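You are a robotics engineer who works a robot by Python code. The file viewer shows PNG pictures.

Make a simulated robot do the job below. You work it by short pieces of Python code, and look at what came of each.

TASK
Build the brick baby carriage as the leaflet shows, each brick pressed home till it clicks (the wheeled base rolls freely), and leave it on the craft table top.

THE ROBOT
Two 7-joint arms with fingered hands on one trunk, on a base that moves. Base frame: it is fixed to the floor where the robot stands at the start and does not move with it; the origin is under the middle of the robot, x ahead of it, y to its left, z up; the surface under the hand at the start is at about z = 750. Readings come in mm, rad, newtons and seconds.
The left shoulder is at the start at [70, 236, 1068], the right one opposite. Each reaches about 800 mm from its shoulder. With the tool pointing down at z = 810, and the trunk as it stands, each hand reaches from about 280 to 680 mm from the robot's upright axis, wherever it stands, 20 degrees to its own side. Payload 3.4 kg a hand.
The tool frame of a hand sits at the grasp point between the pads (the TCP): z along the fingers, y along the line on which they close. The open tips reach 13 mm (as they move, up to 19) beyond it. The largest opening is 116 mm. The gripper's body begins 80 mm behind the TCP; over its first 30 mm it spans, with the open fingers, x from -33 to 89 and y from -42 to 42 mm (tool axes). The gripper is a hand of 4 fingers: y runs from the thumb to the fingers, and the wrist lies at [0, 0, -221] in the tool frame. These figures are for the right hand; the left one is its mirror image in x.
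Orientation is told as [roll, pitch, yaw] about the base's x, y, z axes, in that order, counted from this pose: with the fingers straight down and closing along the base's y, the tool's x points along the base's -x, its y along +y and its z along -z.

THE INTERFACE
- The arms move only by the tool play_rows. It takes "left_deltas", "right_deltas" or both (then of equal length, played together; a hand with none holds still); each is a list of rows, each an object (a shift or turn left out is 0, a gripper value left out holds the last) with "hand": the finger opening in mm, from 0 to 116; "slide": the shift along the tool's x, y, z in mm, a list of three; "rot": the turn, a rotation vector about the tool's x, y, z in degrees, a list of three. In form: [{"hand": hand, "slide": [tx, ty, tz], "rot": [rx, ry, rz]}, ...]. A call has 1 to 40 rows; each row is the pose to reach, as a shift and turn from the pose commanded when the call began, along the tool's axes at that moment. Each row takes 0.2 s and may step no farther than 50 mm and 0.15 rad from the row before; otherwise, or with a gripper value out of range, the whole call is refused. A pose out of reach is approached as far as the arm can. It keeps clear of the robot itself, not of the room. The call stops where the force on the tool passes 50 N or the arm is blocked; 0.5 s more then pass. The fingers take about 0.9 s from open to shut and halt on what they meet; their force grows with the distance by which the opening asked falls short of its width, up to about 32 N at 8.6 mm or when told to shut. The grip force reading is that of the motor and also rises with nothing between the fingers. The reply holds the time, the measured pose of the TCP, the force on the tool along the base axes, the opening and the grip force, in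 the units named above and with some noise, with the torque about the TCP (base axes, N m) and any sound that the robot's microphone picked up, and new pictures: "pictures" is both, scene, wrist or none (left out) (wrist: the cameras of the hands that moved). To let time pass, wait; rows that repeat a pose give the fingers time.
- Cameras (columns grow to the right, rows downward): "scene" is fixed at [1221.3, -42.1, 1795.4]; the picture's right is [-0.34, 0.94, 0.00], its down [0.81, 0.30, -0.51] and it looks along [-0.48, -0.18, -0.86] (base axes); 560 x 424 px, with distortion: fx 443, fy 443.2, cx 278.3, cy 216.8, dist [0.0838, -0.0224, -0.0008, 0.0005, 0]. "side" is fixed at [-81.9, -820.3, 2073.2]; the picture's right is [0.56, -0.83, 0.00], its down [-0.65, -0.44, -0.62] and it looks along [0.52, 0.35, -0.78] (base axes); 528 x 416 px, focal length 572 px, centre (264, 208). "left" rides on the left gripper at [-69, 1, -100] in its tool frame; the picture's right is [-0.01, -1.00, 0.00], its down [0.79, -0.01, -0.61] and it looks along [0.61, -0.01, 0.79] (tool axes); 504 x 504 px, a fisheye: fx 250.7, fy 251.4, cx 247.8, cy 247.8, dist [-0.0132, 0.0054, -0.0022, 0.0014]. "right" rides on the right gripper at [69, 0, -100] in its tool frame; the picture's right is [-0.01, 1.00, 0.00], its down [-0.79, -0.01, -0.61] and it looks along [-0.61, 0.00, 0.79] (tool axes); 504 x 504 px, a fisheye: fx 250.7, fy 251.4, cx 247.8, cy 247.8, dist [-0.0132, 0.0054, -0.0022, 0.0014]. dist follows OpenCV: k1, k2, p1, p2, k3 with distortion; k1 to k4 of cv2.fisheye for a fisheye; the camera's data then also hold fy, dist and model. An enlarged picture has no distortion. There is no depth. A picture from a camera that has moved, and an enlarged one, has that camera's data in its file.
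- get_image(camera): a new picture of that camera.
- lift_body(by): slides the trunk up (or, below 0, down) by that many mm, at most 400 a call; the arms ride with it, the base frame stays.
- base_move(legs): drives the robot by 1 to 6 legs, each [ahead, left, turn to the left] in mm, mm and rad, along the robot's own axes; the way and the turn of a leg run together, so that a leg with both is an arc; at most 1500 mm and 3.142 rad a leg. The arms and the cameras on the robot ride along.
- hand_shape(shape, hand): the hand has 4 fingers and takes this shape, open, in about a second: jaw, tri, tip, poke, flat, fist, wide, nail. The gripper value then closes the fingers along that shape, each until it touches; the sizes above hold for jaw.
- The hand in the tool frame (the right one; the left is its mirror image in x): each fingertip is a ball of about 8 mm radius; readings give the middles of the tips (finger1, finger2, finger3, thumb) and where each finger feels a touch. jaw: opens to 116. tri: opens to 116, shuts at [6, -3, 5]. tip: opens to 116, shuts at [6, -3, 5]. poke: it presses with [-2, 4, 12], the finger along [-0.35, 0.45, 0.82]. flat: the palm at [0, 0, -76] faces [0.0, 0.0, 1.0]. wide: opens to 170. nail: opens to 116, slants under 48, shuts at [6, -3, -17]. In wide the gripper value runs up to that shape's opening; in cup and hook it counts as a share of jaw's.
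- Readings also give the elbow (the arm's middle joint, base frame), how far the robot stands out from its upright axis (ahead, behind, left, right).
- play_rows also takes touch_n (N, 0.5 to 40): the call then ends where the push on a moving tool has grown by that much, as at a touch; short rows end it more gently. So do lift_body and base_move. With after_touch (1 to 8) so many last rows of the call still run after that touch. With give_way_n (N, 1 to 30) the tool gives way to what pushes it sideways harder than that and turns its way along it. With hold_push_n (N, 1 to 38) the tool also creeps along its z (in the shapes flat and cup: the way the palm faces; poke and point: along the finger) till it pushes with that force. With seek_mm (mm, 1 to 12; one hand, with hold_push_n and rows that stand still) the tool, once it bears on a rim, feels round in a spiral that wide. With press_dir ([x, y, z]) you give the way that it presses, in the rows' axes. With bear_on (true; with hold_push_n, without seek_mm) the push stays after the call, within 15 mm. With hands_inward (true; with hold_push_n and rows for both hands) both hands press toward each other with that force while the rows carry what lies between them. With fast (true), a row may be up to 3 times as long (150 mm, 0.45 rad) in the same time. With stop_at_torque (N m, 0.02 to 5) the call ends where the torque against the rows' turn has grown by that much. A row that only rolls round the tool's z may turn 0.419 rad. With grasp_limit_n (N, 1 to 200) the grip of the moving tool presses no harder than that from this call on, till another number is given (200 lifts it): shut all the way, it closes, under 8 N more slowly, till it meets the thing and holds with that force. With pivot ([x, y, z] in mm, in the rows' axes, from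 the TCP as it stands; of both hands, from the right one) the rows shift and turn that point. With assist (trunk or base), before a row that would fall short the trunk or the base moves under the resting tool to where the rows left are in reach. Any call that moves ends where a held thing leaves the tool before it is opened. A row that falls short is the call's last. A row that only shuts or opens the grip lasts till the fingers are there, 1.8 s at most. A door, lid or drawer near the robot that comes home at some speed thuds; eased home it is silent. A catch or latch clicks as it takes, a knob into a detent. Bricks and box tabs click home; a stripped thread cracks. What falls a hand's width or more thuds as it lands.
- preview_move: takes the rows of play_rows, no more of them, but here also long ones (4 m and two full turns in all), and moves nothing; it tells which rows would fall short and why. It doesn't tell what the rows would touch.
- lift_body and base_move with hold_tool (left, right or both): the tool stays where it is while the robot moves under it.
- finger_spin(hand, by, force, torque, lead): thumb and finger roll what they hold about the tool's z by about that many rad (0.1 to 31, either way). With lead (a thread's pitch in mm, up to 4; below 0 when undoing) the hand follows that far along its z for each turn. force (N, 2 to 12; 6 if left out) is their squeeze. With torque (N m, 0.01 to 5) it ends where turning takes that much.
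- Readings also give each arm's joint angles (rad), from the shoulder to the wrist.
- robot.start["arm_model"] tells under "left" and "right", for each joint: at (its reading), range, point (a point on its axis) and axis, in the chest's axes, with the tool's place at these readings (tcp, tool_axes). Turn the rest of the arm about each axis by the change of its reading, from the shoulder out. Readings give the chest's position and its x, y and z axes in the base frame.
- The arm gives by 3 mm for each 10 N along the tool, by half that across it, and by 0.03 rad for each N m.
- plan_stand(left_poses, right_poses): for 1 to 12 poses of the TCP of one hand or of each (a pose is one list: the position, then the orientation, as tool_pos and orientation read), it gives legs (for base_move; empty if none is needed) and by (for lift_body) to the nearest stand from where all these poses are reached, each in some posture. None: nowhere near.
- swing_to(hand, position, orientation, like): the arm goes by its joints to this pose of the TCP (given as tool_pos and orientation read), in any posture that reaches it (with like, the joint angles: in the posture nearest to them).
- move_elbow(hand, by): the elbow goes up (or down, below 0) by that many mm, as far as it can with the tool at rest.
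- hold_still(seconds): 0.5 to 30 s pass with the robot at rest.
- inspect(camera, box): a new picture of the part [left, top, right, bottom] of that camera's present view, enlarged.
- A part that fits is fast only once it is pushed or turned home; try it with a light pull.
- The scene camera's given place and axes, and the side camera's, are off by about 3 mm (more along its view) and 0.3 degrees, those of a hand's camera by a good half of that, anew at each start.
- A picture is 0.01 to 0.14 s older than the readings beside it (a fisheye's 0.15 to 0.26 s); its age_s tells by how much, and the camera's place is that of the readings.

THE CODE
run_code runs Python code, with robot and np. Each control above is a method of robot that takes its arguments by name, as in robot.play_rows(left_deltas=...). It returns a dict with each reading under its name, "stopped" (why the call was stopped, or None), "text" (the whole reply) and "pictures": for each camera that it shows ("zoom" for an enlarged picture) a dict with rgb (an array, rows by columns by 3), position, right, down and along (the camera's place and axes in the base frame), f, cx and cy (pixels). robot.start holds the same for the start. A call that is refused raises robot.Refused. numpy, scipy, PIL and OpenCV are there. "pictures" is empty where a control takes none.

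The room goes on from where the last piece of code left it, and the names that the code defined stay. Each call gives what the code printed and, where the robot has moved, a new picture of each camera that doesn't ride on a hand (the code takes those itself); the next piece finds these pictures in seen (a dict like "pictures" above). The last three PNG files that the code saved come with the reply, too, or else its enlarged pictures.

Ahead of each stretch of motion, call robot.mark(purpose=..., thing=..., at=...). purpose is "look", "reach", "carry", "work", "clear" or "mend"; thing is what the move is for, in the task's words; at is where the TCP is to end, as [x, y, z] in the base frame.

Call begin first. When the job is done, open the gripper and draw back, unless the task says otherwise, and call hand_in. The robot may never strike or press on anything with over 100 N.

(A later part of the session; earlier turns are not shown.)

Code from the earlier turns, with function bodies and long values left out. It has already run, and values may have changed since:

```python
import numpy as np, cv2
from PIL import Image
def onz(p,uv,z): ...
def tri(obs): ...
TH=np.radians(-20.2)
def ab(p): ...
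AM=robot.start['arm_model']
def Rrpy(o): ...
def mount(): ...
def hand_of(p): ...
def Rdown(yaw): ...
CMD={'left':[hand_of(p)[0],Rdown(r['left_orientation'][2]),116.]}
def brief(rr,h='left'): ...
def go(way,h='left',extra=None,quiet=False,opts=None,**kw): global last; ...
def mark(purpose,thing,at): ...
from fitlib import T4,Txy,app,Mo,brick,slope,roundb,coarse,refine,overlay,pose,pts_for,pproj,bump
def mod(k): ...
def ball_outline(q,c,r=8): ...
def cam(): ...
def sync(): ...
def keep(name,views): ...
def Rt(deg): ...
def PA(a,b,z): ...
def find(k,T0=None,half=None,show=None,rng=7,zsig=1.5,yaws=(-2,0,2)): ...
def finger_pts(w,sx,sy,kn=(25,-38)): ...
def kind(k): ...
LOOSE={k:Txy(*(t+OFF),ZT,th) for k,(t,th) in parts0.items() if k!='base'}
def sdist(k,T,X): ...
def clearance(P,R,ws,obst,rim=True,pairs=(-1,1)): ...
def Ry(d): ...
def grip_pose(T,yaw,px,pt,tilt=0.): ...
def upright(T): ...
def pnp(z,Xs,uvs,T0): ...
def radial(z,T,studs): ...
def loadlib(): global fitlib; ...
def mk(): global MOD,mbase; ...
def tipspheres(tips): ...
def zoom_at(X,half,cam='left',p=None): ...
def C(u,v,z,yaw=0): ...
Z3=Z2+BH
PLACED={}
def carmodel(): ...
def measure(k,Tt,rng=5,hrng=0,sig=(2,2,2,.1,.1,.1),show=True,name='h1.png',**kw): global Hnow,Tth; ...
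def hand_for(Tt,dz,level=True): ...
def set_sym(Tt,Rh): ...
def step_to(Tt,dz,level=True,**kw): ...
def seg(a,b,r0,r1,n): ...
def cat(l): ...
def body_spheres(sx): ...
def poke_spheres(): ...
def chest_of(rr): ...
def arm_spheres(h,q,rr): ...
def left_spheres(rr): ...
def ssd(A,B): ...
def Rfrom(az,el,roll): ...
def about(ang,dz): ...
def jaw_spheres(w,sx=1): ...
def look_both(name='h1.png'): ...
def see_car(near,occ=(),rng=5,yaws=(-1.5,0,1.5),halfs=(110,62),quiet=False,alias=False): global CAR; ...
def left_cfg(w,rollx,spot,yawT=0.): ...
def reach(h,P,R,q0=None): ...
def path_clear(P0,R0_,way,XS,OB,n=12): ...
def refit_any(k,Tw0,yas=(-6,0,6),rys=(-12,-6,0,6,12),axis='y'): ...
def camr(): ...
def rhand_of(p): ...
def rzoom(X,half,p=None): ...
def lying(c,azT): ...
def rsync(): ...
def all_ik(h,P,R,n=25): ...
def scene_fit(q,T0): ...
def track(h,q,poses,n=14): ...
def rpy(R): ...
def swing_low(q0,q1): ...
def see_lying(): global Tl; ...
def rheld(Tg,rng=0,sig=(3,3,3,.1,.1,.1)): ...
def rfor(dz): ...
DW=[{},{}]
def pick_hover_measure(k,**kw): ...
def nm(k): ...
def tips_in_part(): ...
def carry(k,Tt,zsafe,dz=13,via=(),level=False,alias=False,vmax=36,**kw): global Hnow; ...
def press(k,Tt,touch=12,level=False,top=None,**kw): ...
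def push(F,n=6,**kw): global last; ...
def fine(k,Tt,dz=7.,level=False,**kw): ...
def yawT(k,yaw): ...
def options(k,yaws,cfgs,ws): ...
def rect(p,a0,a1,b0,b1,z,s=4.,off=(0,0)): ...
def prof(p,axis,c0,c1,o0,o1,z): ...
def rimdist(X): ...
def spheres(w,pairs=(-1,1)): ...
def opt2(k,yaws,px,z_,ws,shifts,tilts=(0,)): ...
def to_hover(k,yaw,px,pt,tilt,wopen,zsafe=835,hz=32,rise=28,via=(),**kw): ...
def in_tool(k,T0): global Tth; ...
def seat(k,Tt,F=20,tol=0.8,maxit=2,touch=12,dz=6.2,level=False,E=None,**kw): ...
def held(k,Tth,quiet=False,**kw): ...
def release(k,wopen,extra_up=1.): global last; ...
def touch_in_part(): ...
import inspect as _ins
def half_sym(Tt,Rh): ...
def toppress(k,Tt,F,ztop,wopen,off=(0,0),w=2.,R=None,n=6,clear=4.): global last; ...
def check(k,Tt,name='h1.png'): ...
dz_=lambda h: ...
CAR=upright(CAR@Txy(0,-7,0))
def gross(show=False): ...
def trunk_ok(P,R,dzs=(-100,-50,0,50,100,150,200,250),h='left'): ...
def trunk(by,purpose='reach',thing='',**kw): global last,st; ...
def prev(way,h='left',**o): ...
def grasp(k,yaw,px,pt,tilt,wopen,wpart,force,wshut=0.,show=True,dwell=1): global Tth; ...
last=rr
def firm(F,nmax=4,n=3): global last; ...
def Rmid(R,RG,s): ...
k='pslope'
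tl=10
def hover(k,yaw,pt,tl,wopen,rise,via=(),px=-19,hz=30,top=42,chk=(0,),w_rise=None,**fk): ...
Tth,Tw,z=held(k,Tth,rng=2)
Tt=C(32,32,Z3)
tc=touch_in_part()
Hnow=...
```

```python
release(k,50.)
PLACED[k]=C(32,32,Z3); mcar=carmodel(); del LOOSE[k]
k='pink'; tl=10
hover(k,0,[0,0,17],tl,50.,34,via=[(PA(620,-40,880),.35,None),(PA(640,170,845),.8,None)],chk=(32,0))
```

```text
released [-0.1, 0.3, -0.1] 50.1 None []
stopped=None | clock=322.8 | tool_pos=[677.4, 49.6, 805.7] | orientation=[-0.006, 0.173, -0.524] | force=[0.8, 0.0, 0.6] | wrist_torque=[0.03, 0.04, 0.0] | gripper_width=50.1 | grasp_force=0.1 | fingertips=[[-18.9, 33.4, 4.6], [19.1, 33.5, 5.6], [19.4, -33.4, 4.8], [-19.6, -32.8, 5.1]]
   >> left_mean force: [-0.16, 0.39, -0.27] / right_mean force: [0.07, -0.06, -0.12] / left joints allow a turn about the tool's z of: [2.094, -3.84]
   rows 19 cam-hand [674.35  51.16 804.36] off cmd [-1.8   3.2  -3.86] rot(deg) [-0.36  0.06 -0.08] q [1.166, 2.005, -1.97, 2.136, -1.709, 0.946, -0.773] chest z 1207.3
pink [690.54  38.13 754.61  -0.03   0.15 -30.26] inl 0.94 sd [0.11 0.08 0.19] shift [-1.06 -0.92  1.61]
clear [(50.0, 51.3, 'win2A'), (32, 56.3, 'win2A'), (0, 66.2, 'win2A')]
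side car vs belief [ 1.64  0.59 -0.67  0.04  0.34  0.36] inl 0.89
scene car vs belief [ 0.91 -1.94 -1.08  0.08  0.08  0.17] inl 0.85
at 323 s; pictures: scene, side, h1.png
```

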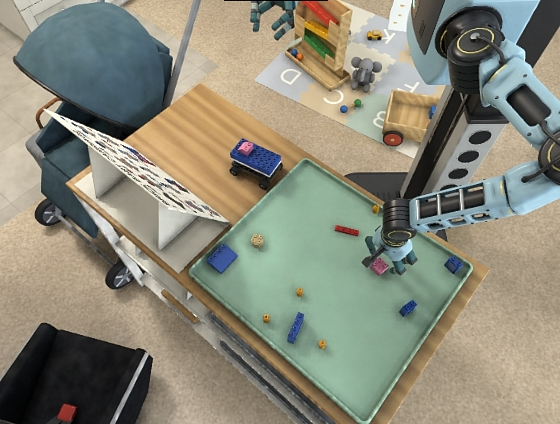

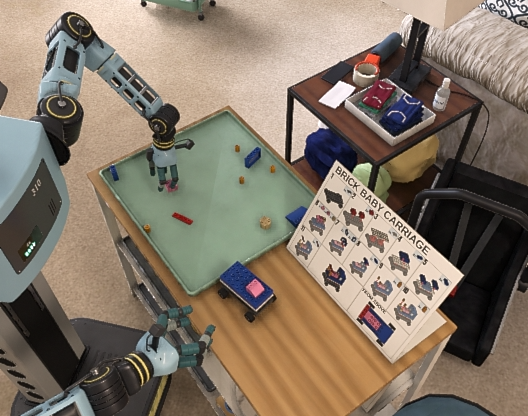

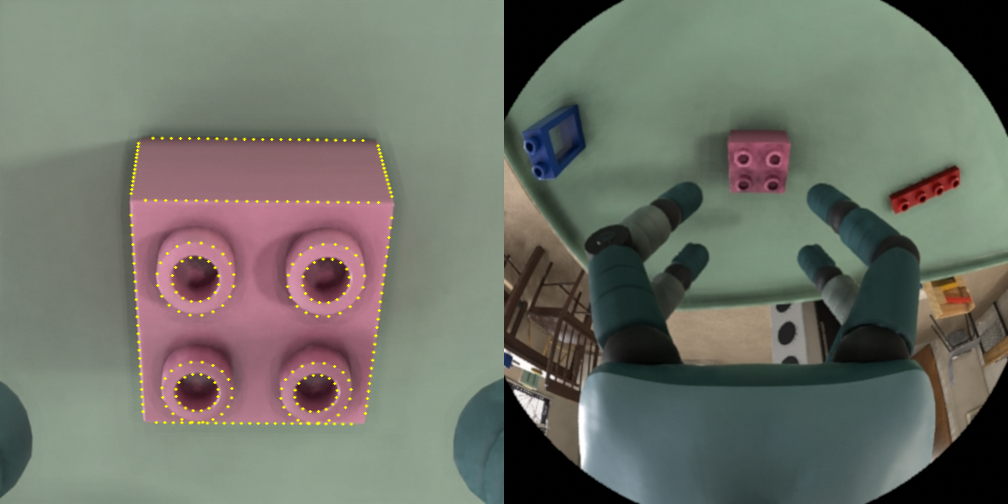

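```python
def pick(k,yaw,pt,tl,wopen,wpart,F,px=-19):
    global Tth
    rr=grasp(k,yaw,px,pt,tl,wopen,wpart,F,dwell=0,show=False)
    firm(F,n=3,nmax=5)
    Tth,Tw,z=held(k,Tth,rng=2); tc=touch_in_part(); print(pose(Tth),tips_in_part().round(1).tolist(),tc)
    Image.fromarray(overlay(z,[(mod(k),Tw)],s=1)).save('h0.png')
    pair=(0,3) if px<0 else (1,2)
    return last['left_grasp_force']>0.7*F and len(tc)==4 and all(tc[i] for i in pair)
def bring(k,Toff,Tt,zsafe,via,dz=13,**kw):
    global Hnow
    P,R=sync(); Hnow=T4(P,R); G,RG=hand_for(Toff,dz,True)
    E=carry(k,Toff,zsafe=zsafe,dz=dz,level=True,via=[(p_,Rmid(R,RG,s_),None) for p_,s_ in via],**kw)
    if E is not None: print('vs place',pose(np.linalg.inv(CAR@Tt)@Hnow@Tth))
    return E
if pick(k,0,[0,0,17],tl,50.,32.,20):
    Tt=set_sym(C(64,32,Z3),Rt(-80)); Trel=np.linalg.inv(C(64,32,Z3))@Tt
    bring(k,C(71,32,Z3)@Trel,Tt,846,[(PA(620,20,866),.65)])
```

```text
stopped=None | clock=325.3 | tool_pos=[678.5, 45.0, 780.2] | orientation=[-0.002, 0.18, -0.534] | force=[0.5, -0.7, 0.3] | wrist_torque=[-0.02, -0.04, 0.02] | gripper_width=23.6 | grasp_force=0.0 | fingertips=[[-19.0, 24.7, 5.0], [19.1, 13.5, 5.3], [19.8, -13.4, 5.2], [-19.0, -23.3, 5.0]]
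   >> left_mean force: [0.02, 0.11, -0.33] / right_mean force: [0.2, -0.05, 0.04] / left joints allow a turn about the tool's z of: [2.269, -3.665]
   rows 6 cam-hand [675.1   46.06 777.53] off cmd [-0.03 -1.05 -2.3 ] rot(deg) [ 0.13  0.29 -0.23] q [1.15, 1.906, -2.018, 2.066, -1.723, 0.881, -0.745] chest z 1207.2
held change in part axes [-0.39 -0.89 -0.03 -0.04  0.04  0.12] inl 0.97
tips in part [[0.4, 25.6, 17.0], [-37.2, 14.4, 23.3], [-37.9, -12.4, 23.5], [0.3, -22.4, 17.0]] touch []
grip 19.9 16.1 [[-19.4, 21.4, 3.9], [18.8, 5.1, 3.2], [19.0, -4.9, 5.0], [-18.7, -19.1, 4.2]] 326.6
held change in part axes [ 0.28  0.48  1.12 -1.4   0.04  0.26] inl 0.97
[-21.66  -0.41  20.68 178.5    9.91 179.62] [[0.8, 21.4, 17.5], [-36.8, 5.1, 24.3], [-37.4, -4.8, 22.3], [-0.2, -19.1, 16.3]] [[-0.2, 17.0, 17.5], None, None, [0.1, -14.8, 16.7]]
stopped=stopped in row 6 (left hand): the held thing left the tool; the commanded pose is now the measured one | clock=328.1 | tool_pos=[652.8, -27.6, 830.2] | orientation=[0.01, 0.175, -0.768] | force=[-0.5, -0.2, -0.1] | wrist_torque=[0.01, 0.0, 0.0] | gripper_width=1.6 | grasp_force=0.1 | fingertips=[[-18.9, 8.2, 3.7], [18.8, 6.3, 5.1], [18.8, -5.7, 6.7], [-18.7, -11.5, 5.2]]
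   >> left joints allow a turn about the tool's z of: [2.269, -3.665] / heard: thud / stopped in row 6 (left hand): the held thing left the tool; the commanded pose is now the measured one
   rows 16 cam-hand [648.86 -24.95 828.23] off cmd [131.94 319.76 -34.22] rot(deg) [-0.6   1.47 56.34] q [1.148, 1.792, -1.785, 2.201, -1.749, 1.133, -0.702] chest z 1207.2
held change in part axes [ 1.93  2.27  0.94  2.97 -2.13  3.3 ] inl 0.15
Traceback (most recent call last):
  File "code154", line 12, in bring
    E=carry(k,Toff,zsafe=zsafe,dz=dz,level=True,via=[(p_,Rmid(R,RG,s_),None) for p_,s_ in via],**kw)
  File "code74", line 11, in carry
    return measure(k,Tt,rng=6,hrng=1.5,alias=alias)
  File "code33", line 21, in measure
    vs=see_car(app(CAR@Tt,[[0,0,6]]),occ=[(mod(k),Tw)],rng=rng,**kw)
  File "code48", line 8, in see_car
    out.append(refine(vs,mcar,T1,Tp=T0,sig6=(50,50,5,.01,.01,1),occ=occ))
               ~~~~~~^^^^^^^^^^^^^^^^^^^^^^^^^^^^^^^^^^^^^^^^^^^^^^^^^^^
ValueError: need at least one array to concatenate
at 328 s; pictures: scene, side, h0.png
```

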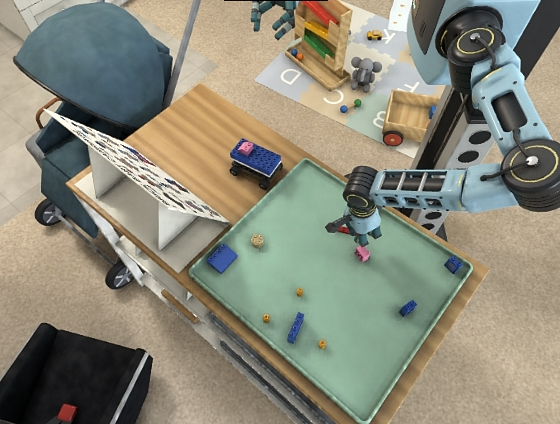

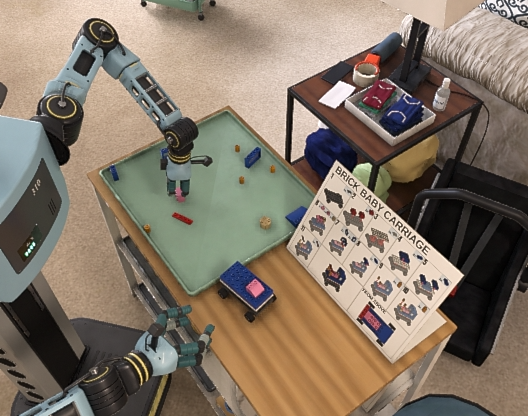

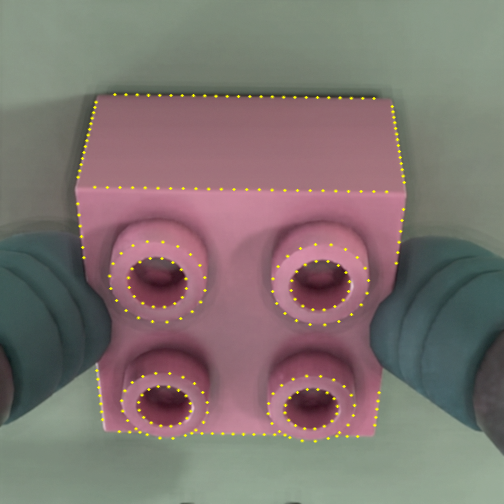

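```python
sync(); CMD['left'][2]=0.
p=cam(); Image.fromarray(p['rgb']).resize((1008,1008)).save('h1.png')
sc=robot.get_image(camera='scene')['pictures']['scene']
z1=robot.inspect(camera='scene',box=[327,228,397,281])['pictures']['zoom']; z2=robot.inspect(camera='side',box=[146,168,216,223])['pictures']['zoom']
Image.fromarray(np.hstack([z1['rgb'][:410],z2['rgb'][:410]])).save('h2.png')
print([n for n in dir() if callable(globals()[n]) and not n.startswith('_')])
```

```text
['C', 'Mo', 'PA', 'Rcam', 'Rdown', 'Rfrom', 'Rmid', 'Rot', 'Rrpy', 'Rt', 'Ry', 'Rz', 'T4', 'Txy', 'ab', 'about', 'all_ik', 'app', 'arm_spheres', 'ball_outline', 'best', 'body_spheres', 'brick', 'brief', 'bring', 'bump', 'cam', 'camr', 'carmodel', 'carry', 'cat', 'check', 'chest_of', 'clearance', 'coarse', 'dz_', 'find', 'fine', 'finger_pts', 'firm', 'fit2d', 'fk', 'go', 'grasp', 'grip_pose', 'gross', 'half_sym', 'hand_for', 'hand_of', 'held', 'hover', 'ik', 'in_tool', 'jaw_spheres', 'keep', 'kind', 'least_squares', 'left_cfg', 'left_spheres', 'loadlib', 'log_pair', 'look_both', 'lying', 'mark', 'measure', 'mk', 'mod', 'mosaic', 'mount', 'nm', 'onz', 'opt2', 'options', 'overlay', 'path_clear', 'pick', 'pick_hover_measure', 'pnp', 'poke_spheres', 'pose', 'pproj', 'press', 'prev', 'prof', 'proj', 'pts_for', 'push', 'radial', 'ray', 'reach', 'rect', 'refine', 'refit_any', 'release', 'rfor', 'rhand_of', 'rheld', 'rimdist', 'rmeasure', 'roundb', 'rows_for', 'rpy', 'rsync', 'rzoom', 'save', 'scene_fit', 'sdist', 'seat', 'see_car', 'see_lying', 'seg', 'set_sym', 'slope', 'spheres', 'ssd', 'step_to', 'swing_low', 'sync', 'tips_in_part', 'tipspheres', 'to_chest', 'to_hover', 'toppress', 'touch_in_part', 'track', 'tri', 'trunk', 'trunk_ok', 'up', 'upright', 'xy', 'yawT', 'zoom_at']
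at 328 s; pictures: h1.png, h2.png
```

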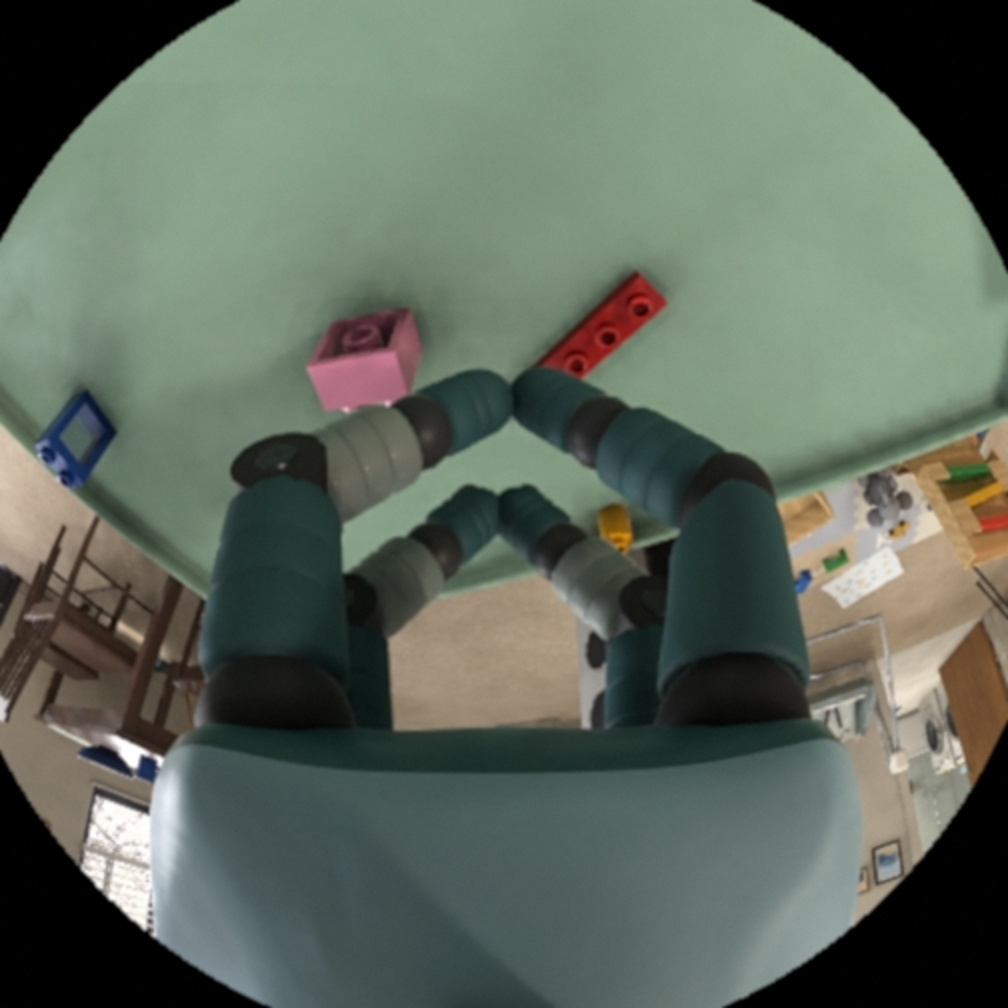

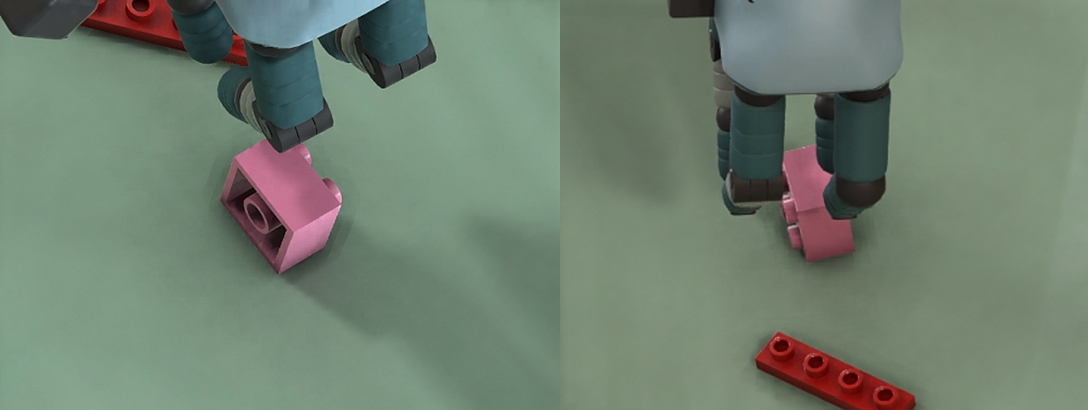

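```python
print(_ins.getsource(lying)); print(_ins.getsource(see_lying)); print(AM['left']['range'])
c=tri([p,sc],[(365/2,360/2),(362,254.5)]) if False else None
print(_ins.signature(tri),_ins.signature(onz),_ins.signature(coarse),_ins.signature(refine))
```

```text
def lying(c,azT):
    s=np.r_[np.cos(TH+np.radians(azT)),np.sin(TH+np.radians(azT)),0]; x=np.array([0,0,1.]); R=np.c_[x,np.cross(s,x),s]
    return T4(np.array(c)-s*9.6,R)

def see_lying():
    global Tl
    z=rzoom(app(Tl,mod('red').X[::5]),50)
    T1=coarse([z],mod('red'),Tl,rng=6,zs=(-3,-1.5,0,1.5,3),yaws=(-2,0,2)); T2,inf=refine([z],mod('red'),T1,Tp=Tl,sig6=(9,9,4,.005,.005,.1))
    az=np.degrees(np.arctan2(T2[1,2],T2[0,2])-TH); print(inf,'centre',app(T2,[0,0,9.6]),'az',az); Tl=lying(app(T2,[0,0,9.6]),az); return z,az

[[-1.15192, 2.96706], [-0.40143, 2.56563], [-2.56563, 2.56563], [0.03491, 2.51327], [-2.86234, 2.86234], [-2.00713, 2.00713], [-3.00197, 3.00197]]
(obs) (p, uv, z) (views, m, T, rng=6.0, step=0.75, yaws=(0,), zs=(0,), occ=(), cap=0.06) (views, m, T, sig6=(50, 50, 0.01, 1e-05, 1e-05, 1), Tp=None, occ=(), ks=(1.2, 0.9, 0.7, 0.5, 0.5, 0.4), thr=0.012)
at 328 s; pictures: none, as the robot has not moved
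```

```python
k='pink'
c=onz(p,(364/2,362/2),769.); c=np.array(c).ravel(); print(c,ab(c))
z=zoom_at(c[None],60); best_=[]
for az in (165,175,185,195):
    Tl=lying(c,az)
    T1=coarse([z],mod(k),Tl,rng=8,zs=(-1.5,0,1.5),yaws=(-3,0,3)); T2,inf=refine([z],mod(k),T1,Tp=T1,sig6=(9,9,2,.005,.005,.1)); best_.append((inf['inl'],T2))
    print(az,inf['inl'],app(T2,[0,0,9.6]),np.degrees(np.arctan2(T2[1,2],T2[0,2])-TH))
T2=max(best_,key=lambda t:t[0])[1]
Tl=lying(app(T2,[0,0,9.6]),np.degrees(np.arctan2(T2[1,2],T2[0,2])-TH))
zs=zoom_at(c[None],25,cam='scene')
Image.fromarray(np.hstack([overlay(z,[(mod(k),Tl)],s=1)[:424],overlay(zs,[(mod(k),Tl)],s=1)[:424]])).save('h1.png')
```

```text
[678.61  12.1  769.  ] [632.7  245.68]
165 0.99 [678.    11.63 766.17] 165.0509134326691
175 0.65 [679.02  10.   768.39] 172.22705907106698
185 0.42 [675.36  12.66 766.93] 179.94326615490826
195 0.26 [682.65   7.62 766.9 ] 191.4750897079625
Traceback (most recent call last):
  File "code157", line 11, in <module>
    Image.fromarray(np.hstack([overlay(z,[(mod(k),Tl)],s=1)[:424],overlay(zs,[(mod(k),Tl)],s=1)[:424]])).save('h1.png')
                    ~~~~~~~~~^^^^^^^^^^^^^^^^^^^^^^^^^^^^^^^^^^^^^^^^^^^^^^^^^^^^^^^^^^^^^^^^^^^^^^^^^^
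ValueError: all the input array dimensions except for the concatenation axis must match exactly, but along dimension 0, the array at index 0 has size 424 and the array at index 1 has size 420
at 328 s; pictures: 1201_zoom.png, 1203_zoom.png
```

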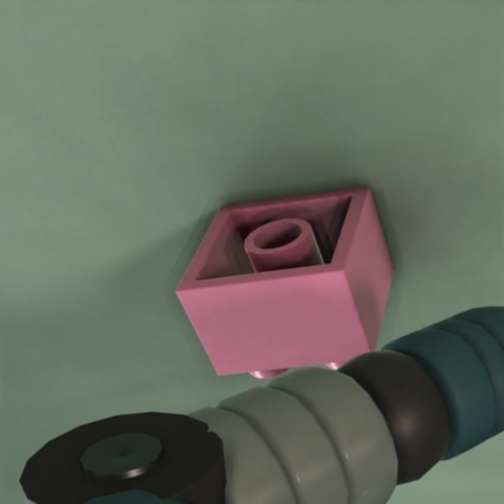

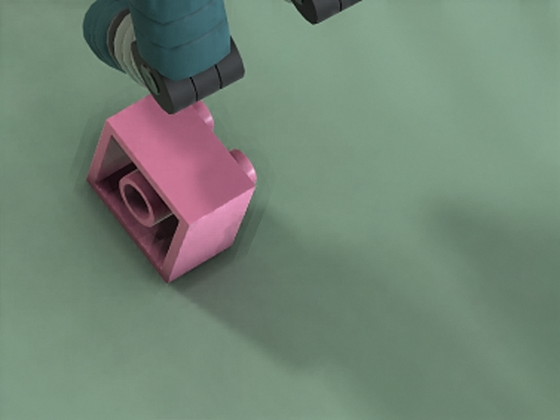

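```python
LOOSE[k]=Tl.copy()
G,RG=grip_pose(Tl,0,-19,[3,0,10.5],80); print(G,ab(G),rpy(RG) if True else '')
ob={n:T_ for n,T_ in LOOSE.items() if n!=k}
print([(w,clearance(G,RG,(w,),ob)) for w in (50,0)], 'idle z',(G+RG@[19,0,5])[2]-750)
Tg=np.linalg.inv(T4(G,RG))@Tl
for yawt,(a_,b_) in ((-15,(660,245)),(-50,(700,200)),(-75,(700,170))):
    for tl_ in (45,50):
        Rh=Rt(yawt)@Ry(tl_); pin=PA(a_,b_,772); Ph=pin-Rh@[-19,0,5]; Tw=T4(Ph,Rh)@Tg
        way=[(G+[0,0,36],RG,50.),(G,RG,50.),(G+[0,0,25],RG,50.),(Ph+[0,0,22],Rh,50.),(Ph,Rh,50.)]
        print(yawt,tl_,'lean',np.degrees(np.arccos(Tw[2,2])).round(),'low',app(Tw,mod(k).X)[:,2].min().round(1),clearance(Ph,Rh,(50,),ob),prev(way,blend=10)[:170])
```

```text
[661.25  23.42 770.79] [612.49 250.31] [-5.551115123125783e-17, -0.17453292519943298, -0.6134672896684359]
[(50, (np.float64(28.9), 'rplate')), (0, (np.float64(42.1), 'rplate'))] idle z 12.569659845936599
-15 45 lean 35.0 low 752.6 (np.float64(51.5), 'rplate') every row is in reach
-15 50 lean 30.0 low 753.5 (np.float64(53.9), 'rplate') every row is in reach
-50 45 lean 35.0 low 752.6 (np.float64(58.5), 'or1') every row is in reach
-50 50 lean 30.0 low 753.5 (np.float64(53.7), 'or1') every row is in reach
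-75 45 lean 35.0 low 752.6 (np.float64(40.3), 'rplate') every row is in reach
-75 50 lean 30.0 low 753.5 (np.float64(38.9), 'rplate') every row is in reach
at 328 s; pictures: scene, side
```

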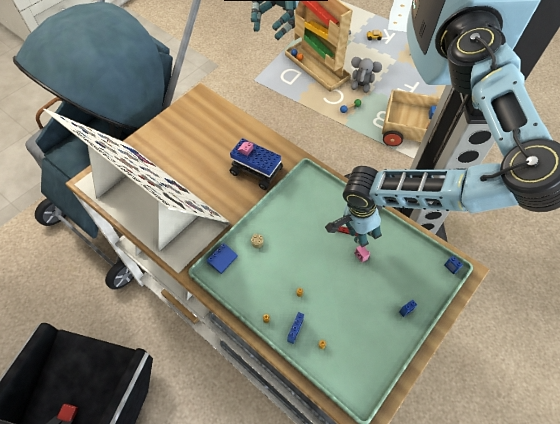

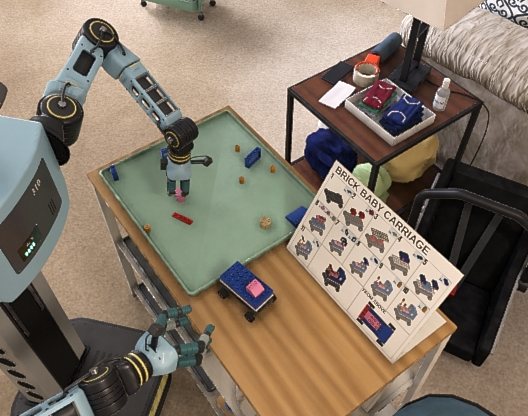

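```python
def see_lying_left():
    global Tl
    z=zoom_at(app(Tl,mod(k).X[::5]),60)
    T1=coarse([z],mod(k),Tl,rng=6,zs=(-3,-1.5,0,1.5,3),yaws=(-2,0,2)); T2,inf=refine([z],mod(k),T1,Tp=Tl,sig6=(9,9,4,.005,.005,.1))
    az=np.degrees(np.arctan2(T2[1,2],T2[0,2])-TH); print(inf['inl'],'centre',app(T2,[0,0,9.6]),'az',az); Tl=lying(app(T2,[0,0,9.6]),az); LOOSE[k]=Tl.copy(); sync(); return z
mark('mend',nm(k),G)
rr=go([(G+[0,0,44],RG,50.),(G+[0,0,32],RG,50.)],extra=DW,opts=dict(blend=10))
z=see_lying_left(); Image.fromarray(overlay(z,[(mod(k),Tl)],s=1)).save('h1.png')
```

```text
stopped=None | clock=329.6 | tool_pos=[662.8, 20.2, 804.3] | orientation=[0.004, -0.174, -0.615] | force=[-0.2, 0.1, -0.4] | wrist_torque=[-0.04, 0.0, 0.01] | gripper_width=48.7 | grasp_force=0.0 | fingertips=[[-18.8, 32.2, 5.1], [19.2, 32.1, 4.6], [19.1, -32.0, 5.1], [-19.2, -32.9, 5.3]]
   >> left_mean force: [0.18, 0.05, -0.51] / right_mean force: [-0.44, 0.08, 0.33] / left joints allow a turn about the tool's z of: [3.491, -3.84]
   rows 6 cam-hand [660.98  20.69 801.58] off cmd [-0.27 -2.74 -1.21] rot(deg) [ 0.25 -0.01 -0.2 ] q [1.107, 2.049, -2.065, 2.388, -2.416, 0.763, -0.281] chest z 1207.0
0.2 centre [683.12   3.75 762.72] az 165.2140281513819
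at 330 s; pictures: scene, side, h1.png
```

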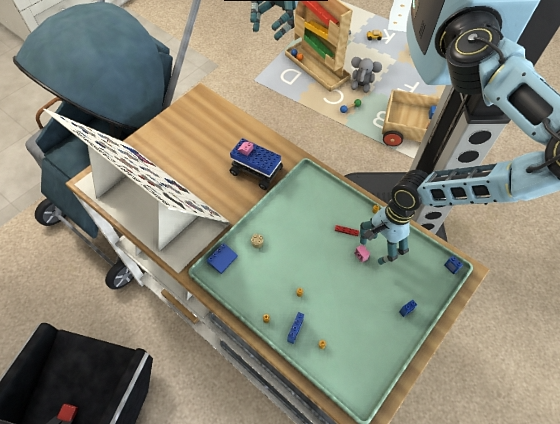

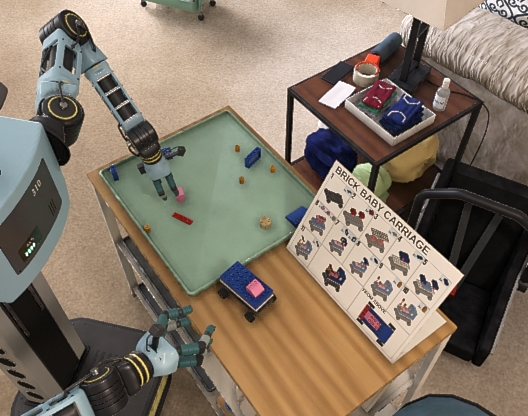

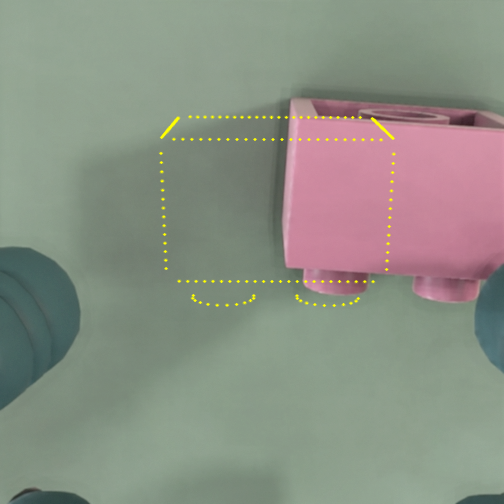

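```python
Tl=lying(np.array([683.1,3.75,767.])+RG@[0,-17,0],163)
z=zoom_at(app(Tl,mod(k).X[::5]),70)
T1=coarse([z],mod(k),Tl,rng=7,zs=(-3,-1.5,0,1.5,3),yaws=(-4,-2,0,2,4)); Tl=T1
z=see_lying_left()
zs=zoom_at(app(Tl,[[0,0,9.6]]),25,cam='scene')
Image.fromarray(np.hstack([overlay(z,[(mod(k),Tl)],s=1)[:410],overlay(zs,[(mod(k),Tl)],s=1)[:410]])).save('h1.png')
G,RG=grip_pose(Tl,0,-19,[3,0,10.5],80); print(G,ab(G),CMD['left'][0])
print([(w,clearance(G,RG,(w,),ob)) for w in (50,0)])
```

```text
0.91 centre [675.14 -12.09 768.78] az 161.5658834152713
[659.14   0.7  773.41] [618.36 228.25] [660.98  20.69 801.58]
[(50, (np.float64(11.0), 'rplate')), (0, (np.float64(27.4), 'rplate'))]
at 330 s; pictures: h1.png
```

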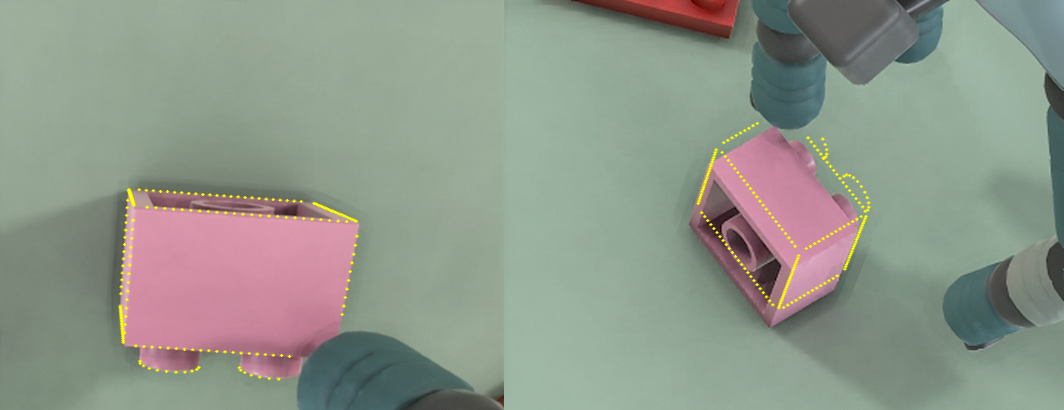

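```python
mark('mend',nm(k),G)
rr=go([(G+[0,0,29],RG,50.),(G,RG,50.)],extra=[dict(hand=50.),dict(hand=35.),dict(hand=0.)],opts=dict(vmax=14,blend=4),grasp_limit_n=12)
firm(12,n=3,nmax=5)
Tth,Tw,z=held(k,np.linalg.inv(T4(G,RG))@Tl,rng=3); tc=touch_in_part(); print(pose(Tth),tips_in_part().round(1).tolist(),tc, app(Tw,mod(k).X)[:,2].min())
Image.fromarray(overlay(z,[(mod(k),Tw)],s=1)).save('h0.png')
```

```text
stopped=None | clock=332.8 | tool_pos=[662.3, -0.4, 775.6] | orientation=[-0.002, -0.175, -0.672] | force=[-0.7, -0.2, -0.7] | wrist_torque=[0.0, 0.01, 0.0] | gripper_width=25.3 | grasp_force=0.1 | fingertips=[[-19.5, 23.6, 4.7], [18.7, 16.3, 4.0], [19.8, -12.5, 5.0], [-19.8, -24.5, 5.3]]
   >> left_mean force: [0.32, -0.03, 0.03] / right_mean force: [0.05, -0.11, 0.03] / left joints allow a turn about the tool's z of: [3.142, -3.491]
   rows 8 cam-hand [659.05   0.63 774.56] off cmd [-0.09 -0.07  1.15] rot(deg) [-0.05 -0.11  0.28] q [1.119, 1.89, -2.115, 2.299, -2.492, 0.738, -0.194] chest z 1207.0
grip 12.2 18.0 [[-18.9, 21.9, 4.4], [18.1, 6.7, 4.0], [18.7, -4.1, 5.2], [-18.9, -22.0, 3.9]] 334.0
held change in part axes [ 0.08 -0.68  1.24 -0.2  -0.4   0.95] inl 0.89
[-27.61  -0.68   9.49 174.2   80.35 174.32] [[3.9, 22.5, 9.5], [-2.1, 7.3, 46.0], [-3.6, -3.5, 46.4], [3.7, -21.4, 9.5]] [[3.7, 16.9, 9.0], None, None, [3.8, -15.4, 9.0]] 753.8689581181573
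at 334 s; pictures: scene, side, h0.png
```

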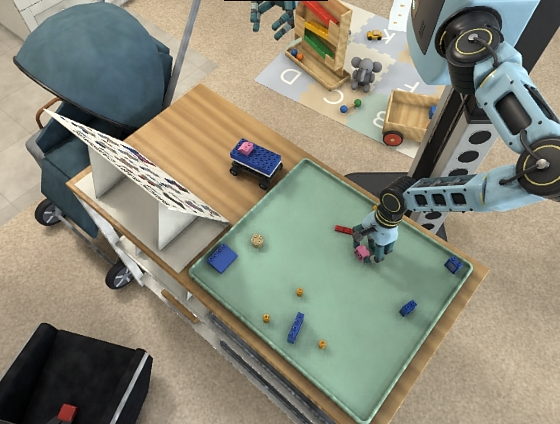

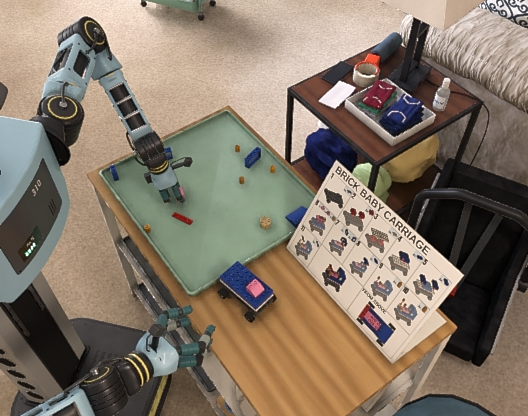

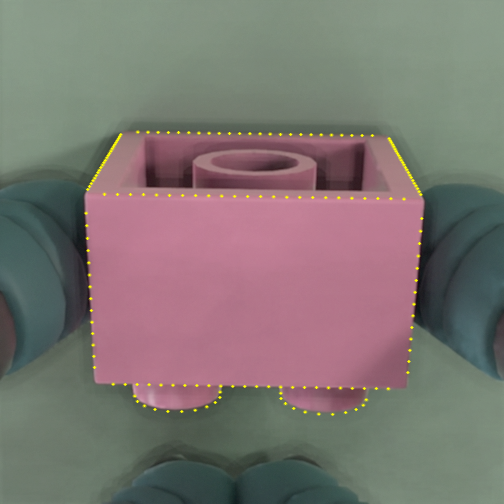

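```python
P,R=sync(); floor=app(T4(P,R)@Tth,mod(k).X)[:,2].min()
Rh=Rt(-28)@Ry(50); Ph=PA(668,222,772)-Rh@[-19,0,5]
Ph[2]+=floor+1.0-app(T4(Ph,Rh)@Tth,mod(k).X)[:,2].min()
way=[(P+[0,0,10],Rmid(R,Rh,.1),None),(Ph+[0,0,10],Rmid(R,Rh,.92),None),(Ph,Rh,None)]
t=prev(way,blend=8); print(t)
if t.startswith('every'):
    mark('mend',nm(k),Ph)
    rr=go(way,extra=DW,opts=dict(blend=8,vmax=14))
    Tth,Tw,z=held(k,Tth,rng=2); print('lowest',app(Tw,mod(k).X)[:,2].min(),'lean',np.degrees(np.arccos(Tw[2,2])))
    Image.fromarray(np.hstack([overlay(z,[(mod(k),Tw)],s=1),cam()['rgb']])).save('h0.png')
```

```text
every row is in reach
stopped=None | clock=336.5 | tool_pos=[701.2, -16.9, 791.7] | orientation=[-0.007, 0.875, -0.85] | force=[-0.2, 0.2, 0.3] | wrist_torque=[0.0, -0.03, 0.03] | gripper_width=17.6 | grasp_force=12.1 | fingertips=[[-18.4, 21.7, 4.1], [18.1, 6.7, 4.0], [19.4, -3.5, 3.8], [-18.8, -21.0, 3.8]]
   >> left_mean force: [0.2, 0.07, -0.17] / left_touch: [[-19.1, 15.9, 3.9], -, -, [-18.1, -15.9, 4.7]] / right_mean force: [0.01, -0.04, 0.18] / left joints allow a turn about the tool's z of: [1.571, -4.363]
   rows 11 cam-hand [698.23 -15.65 792.59] off cmd [0.25 0.42 2.32] rot(deg) [-0.    0.22 -0.26] q [1.121, 1.189, -1.909, 1.201, -1.164, 1.642, -1.316] chest z 1206.6
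held change in part axes [-0.05  0.02  0.11  0.15  0.64 -0.18] inl 0.82
lowest 757.4308721251579 lean 29.62102313231481
at 336 s; pictures: scene, side, h0.png
```

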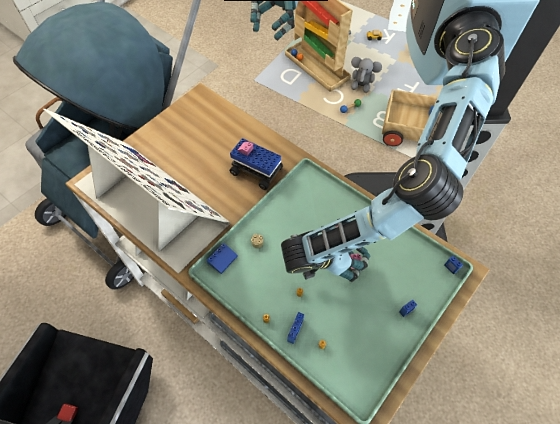

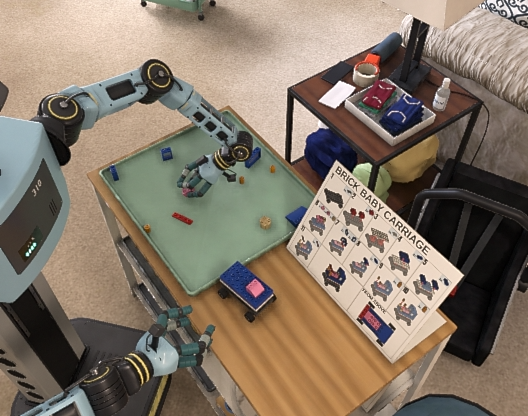

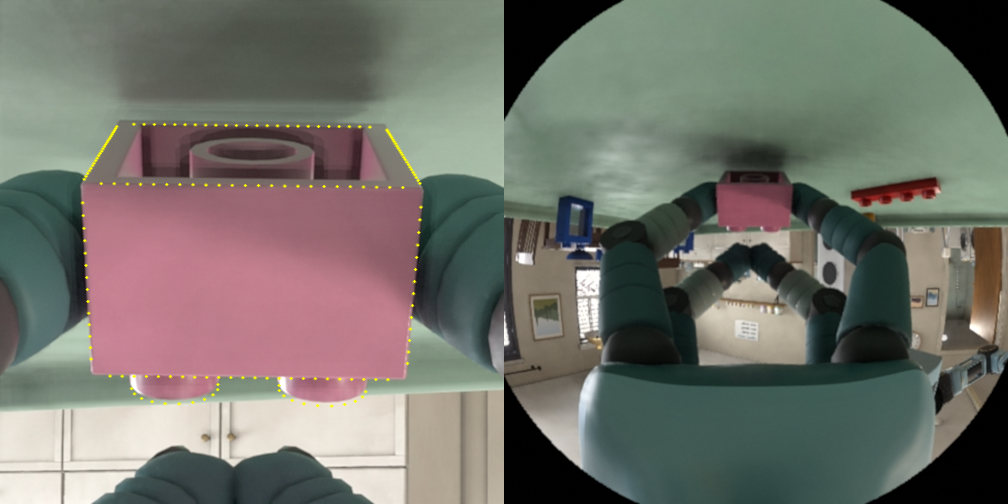

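```python
P,R=sync(); Tw=T4(P,R)@Tth
rr=go([(P-[0,0,3.3],R,None)],extra=[{},dict(hand=50.),dict(hand=50.)],opts=dict(vmax=5),quiet=True); print(rr['left_force'],[l for l in rr['text'].split('\n') if 'heard' in l])
edge=app(Tw,[-15.8,0,0]); ex=Tw[:3,0]*[1,1,0]; ex/=np.linalg.norm(ex)
LOOSE[k]=Txy(*(edge+15.8*ex)[:2],753.5,np.arctan2(ex[1],ex[0]))
G,RG=grip_pose(LOOSE[k],0,-19,[0,0,15.5],10); P,R=CMD['left'][:2]
rr=go([(G+[0,0,26],Rmid(R,RG,.6),50.),(G+[0,0,26],RG,50.)],extra=DW,opts=dict(blend=8))
T,z=pick_hover_measure(k,rng=10,yaws=(-9,-6,-3,0,3,6,9),half=75)
Image.fromarray(np.hstack([overlay(z,[(mod(k),T)],s=1),cam()['rgb']])).save('h1.png')
```

```text
[-0.2, 0.4, -0.3] []
stopped=None | clock=340.1 | tool_pos=[697.4, -12.9, 801.2] | orientation=[0.0, 0.168, -0.827] | force=[0.2, 0.3, 0.5] | wrist_torque=[-0.01, -0.03, 0.02] | gripper_width=49.5 | grasp_force=0.1 | fingertips=[[-18.8, 32.6, 4.8], [19.1, 33.2, 4.9], [18.7, -32.9, 4.6], [-19.3, -32.8, 4.0]]
   >> left_mean force: [-0.23, 0.19, 0.01] / right_mean force: [-0.07, -0.03, 0.12] / left joints allow a turn about the tool's z of: [1.92, -3.84]
   rows 9 cam-hand [694.66 -11.18 800.38] off cmd [ 0.81  1.05 -2.84] rot(deg) [-0.14 -0.21 -0.02] q [1.161, 1.777, -1.857, 2.025, -1.705, 1.051, -0.929] chest z 1206.6
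pink [703.54 -22.5  753.15  -0.07   0.01 -48.61] inl 0.97 sd [0.11 0.11 0.22] shift [-2.37  2.89 -0.35]
at 340 s; pictures: scene, side, h1.png
```

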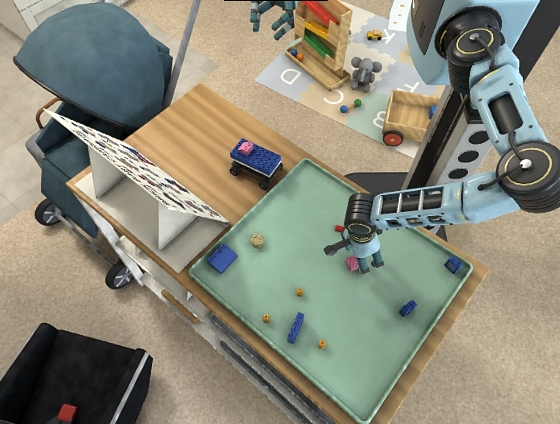

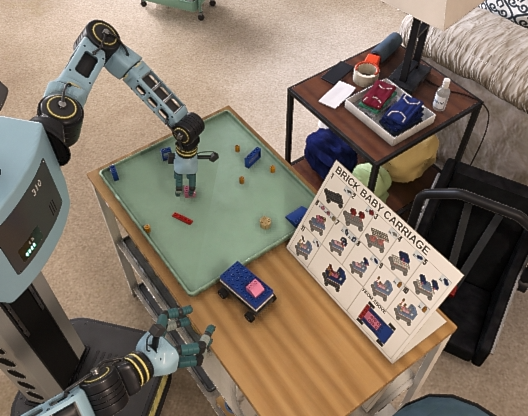

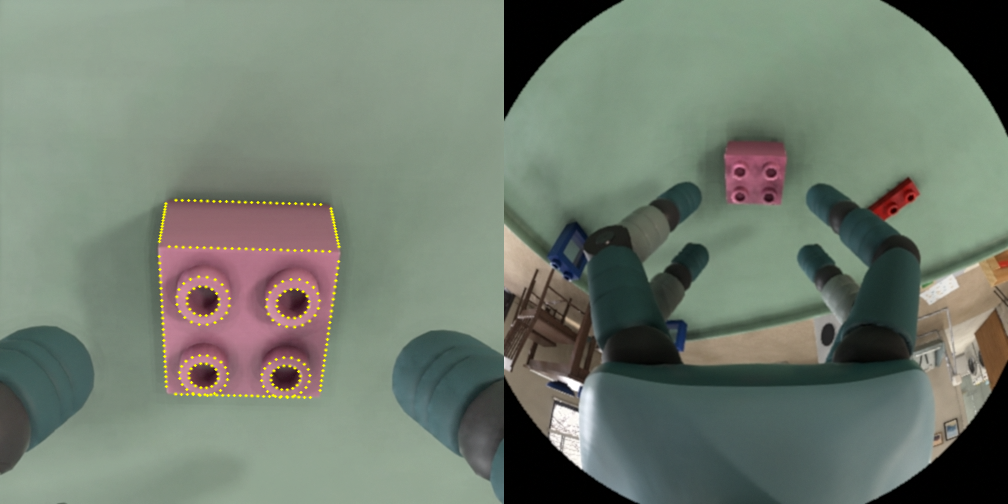

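```python
def carry(k,Tt,zsafe,dz=13,via=(),level=False,alias=False,vmax=34,rise=32,**kw):
    global Hnow
    P,R=sync(); Hnow=T4(P,R); G,RG=hand_for(Tt,dz,level)
    drop=P[2]-(Hnow@Tth)[2,3]; zs_=zsafe+drop
    way=[(np.r_[P[:2],min(zs_,P[2]+rise)],R,None)]+list(via)+[(np.r_[G[:2],max(zs_,G[2]+14)],RG,None),(G,RG,None)]
    t=prev(way,vmax=vmax,blend=14)
    if not t.startswith('every'): print(t); return None
    mark('carry',nm(k),hand_for(Tt,0,level)[0])
    rr=go(way,extra=DW,opts=dict(vmax=vmax,blend=14),**kw)
    if rr['stopped']: print('STOPPED'); return None
    return measure(k,Tt,rng=6,hrng=1.5,alias=alias)
tl=10
if pick(k,0,[0,0,15.2],tl,50.,32.,12):
    zt=np.mean(tips_in_part()[[0,3],2]); print('pinch height',zt)
    if zt<16.3:
        Tt=set_sym(C(64,32,Z3),Rt(-80)); Trel=np.linalg.inv(C(64,32,Z3))@Tt
        bring(k,C(71,32,Z3)@Trel,Tt,846,[(PA(625,0,866),.65)])
```

```text
stopped=None | clock=342.9 | tool_pos=[693.8, -11.1, 779.7] | orientation=[0.001, 0.174, -0.847] | force=[-0.4, 0.6, -0.5] | wrist_torque=[0.01, 0.03, -0.03] | gripper_width=25.8 | grasp_force=0.1 | fingertips=[[-19.2, 24.3, 5.4], [18.8, 16.6, 5.0], [19.1, -16.1, 5.3], [-19.4, -23.6, 5.3]]
   >> left_mean force: [-0.06, -0.11, -0.12] / right_mean force: [-0.01, -0.03, 0.02] / left joints allow a turn about the tool's z of: [2.094, -3.84]
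   rows 6 cam-hand [691.91  -9.34 777.98] off cmd [ 0.17 -0.23  1.41] rot(deg) [ 0.08 -0.05  0.13] q [1.124, 1.719, -1.894, 1.979, -1.726, 0.983, -0.925] chest z 1206.6
held change in part axes [-0.23 -0.4  -0.97 -0.11  0.45 -0.  ] inl 0.99
tips in part [[0.2, 24.7, 15.8], [-37.2, 17.0, 22.5], [-37.5, -15.7, 22.2], [0.4, -23.2, 15.8]] touch []
grip 12.6 18.6 [[-19.2, 21.5, 4.2], [18.5, 5.1, 3.1], [19.1, -4.4, 3.3], [-19.6, -20.0, 4.1]] 344.1
held change in part axes [ 0.19  0.09  1.    0.04 -0.1  -0.06] inl 0.98
[ -21.6    -0.31   19.95  179.94    9.65 -179.93] [[0.2, 21.8, 16.0], [-36.7, 5.3, 23.3], [-37.3, -4.2, 23.2], [0.7, -19.7, 15.9]] [[0.5, 17.6, 15.7], None, None, [-0.5, -14.5, 16.2]]
pinch height 15.946317085406182
stopped=None | clock=348.2 | tool_pos=[519.2, -346.2, 860.4] | orientation=[0.009, 0.167, -1.743] | force=[0.4, 0.5, -0.7] | wrist_torque=[-0.01, -0.02, 0.01] | gripper_width=18.6 | grasp_force=12.2 | fingertips=[[-19.2, 21.5, 4.2], [18.5, 5.1, 3.1], [19.1, -4.4, 3.3], [-19.6, -20.0, 4.1]]
   >> left_mean force: [-0.27, 0.13, -0.28] / left_touch: [[-18.8, 16.5, 3.6], -, -, [-18.9, -15.1, 4.5]] / right_mean force: [0.1, 0.13, 0.18] / left joints allow a turn about the tool's z of: [1.745, -4.189]
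   rows 16 cam-hand [ 518.72 -343.63  860.82] off cmd [ 1.42  0.96 -0.83] rot(deg) [-0.17  0.04 -0.04] q [1.36, 0.55, -1.667, 1.412, -1.67, 1.497, -1.218] chest z 1208.6
held change in part axes [ 0.13  0.12  0.19 -0.94  0.21  0.29] inl 1.0
car [ 513.03 -363.92  747.93   -0.53    0.21   80.  ] moved [ 4.8   1.78 -0.55] inl [0.89] n 1495 sd [0.11 0.09 0.06]
ERR part vs place (x,y,z,rx,ry,rz) [ 4.44  2.98 12.97 -0.86  0.43  0.18]
vs place [-2.56  2.98 12.97 -0.86  0.43  0.18]
at 348 s; pictures: scene, side, h0.png, h1.png
```

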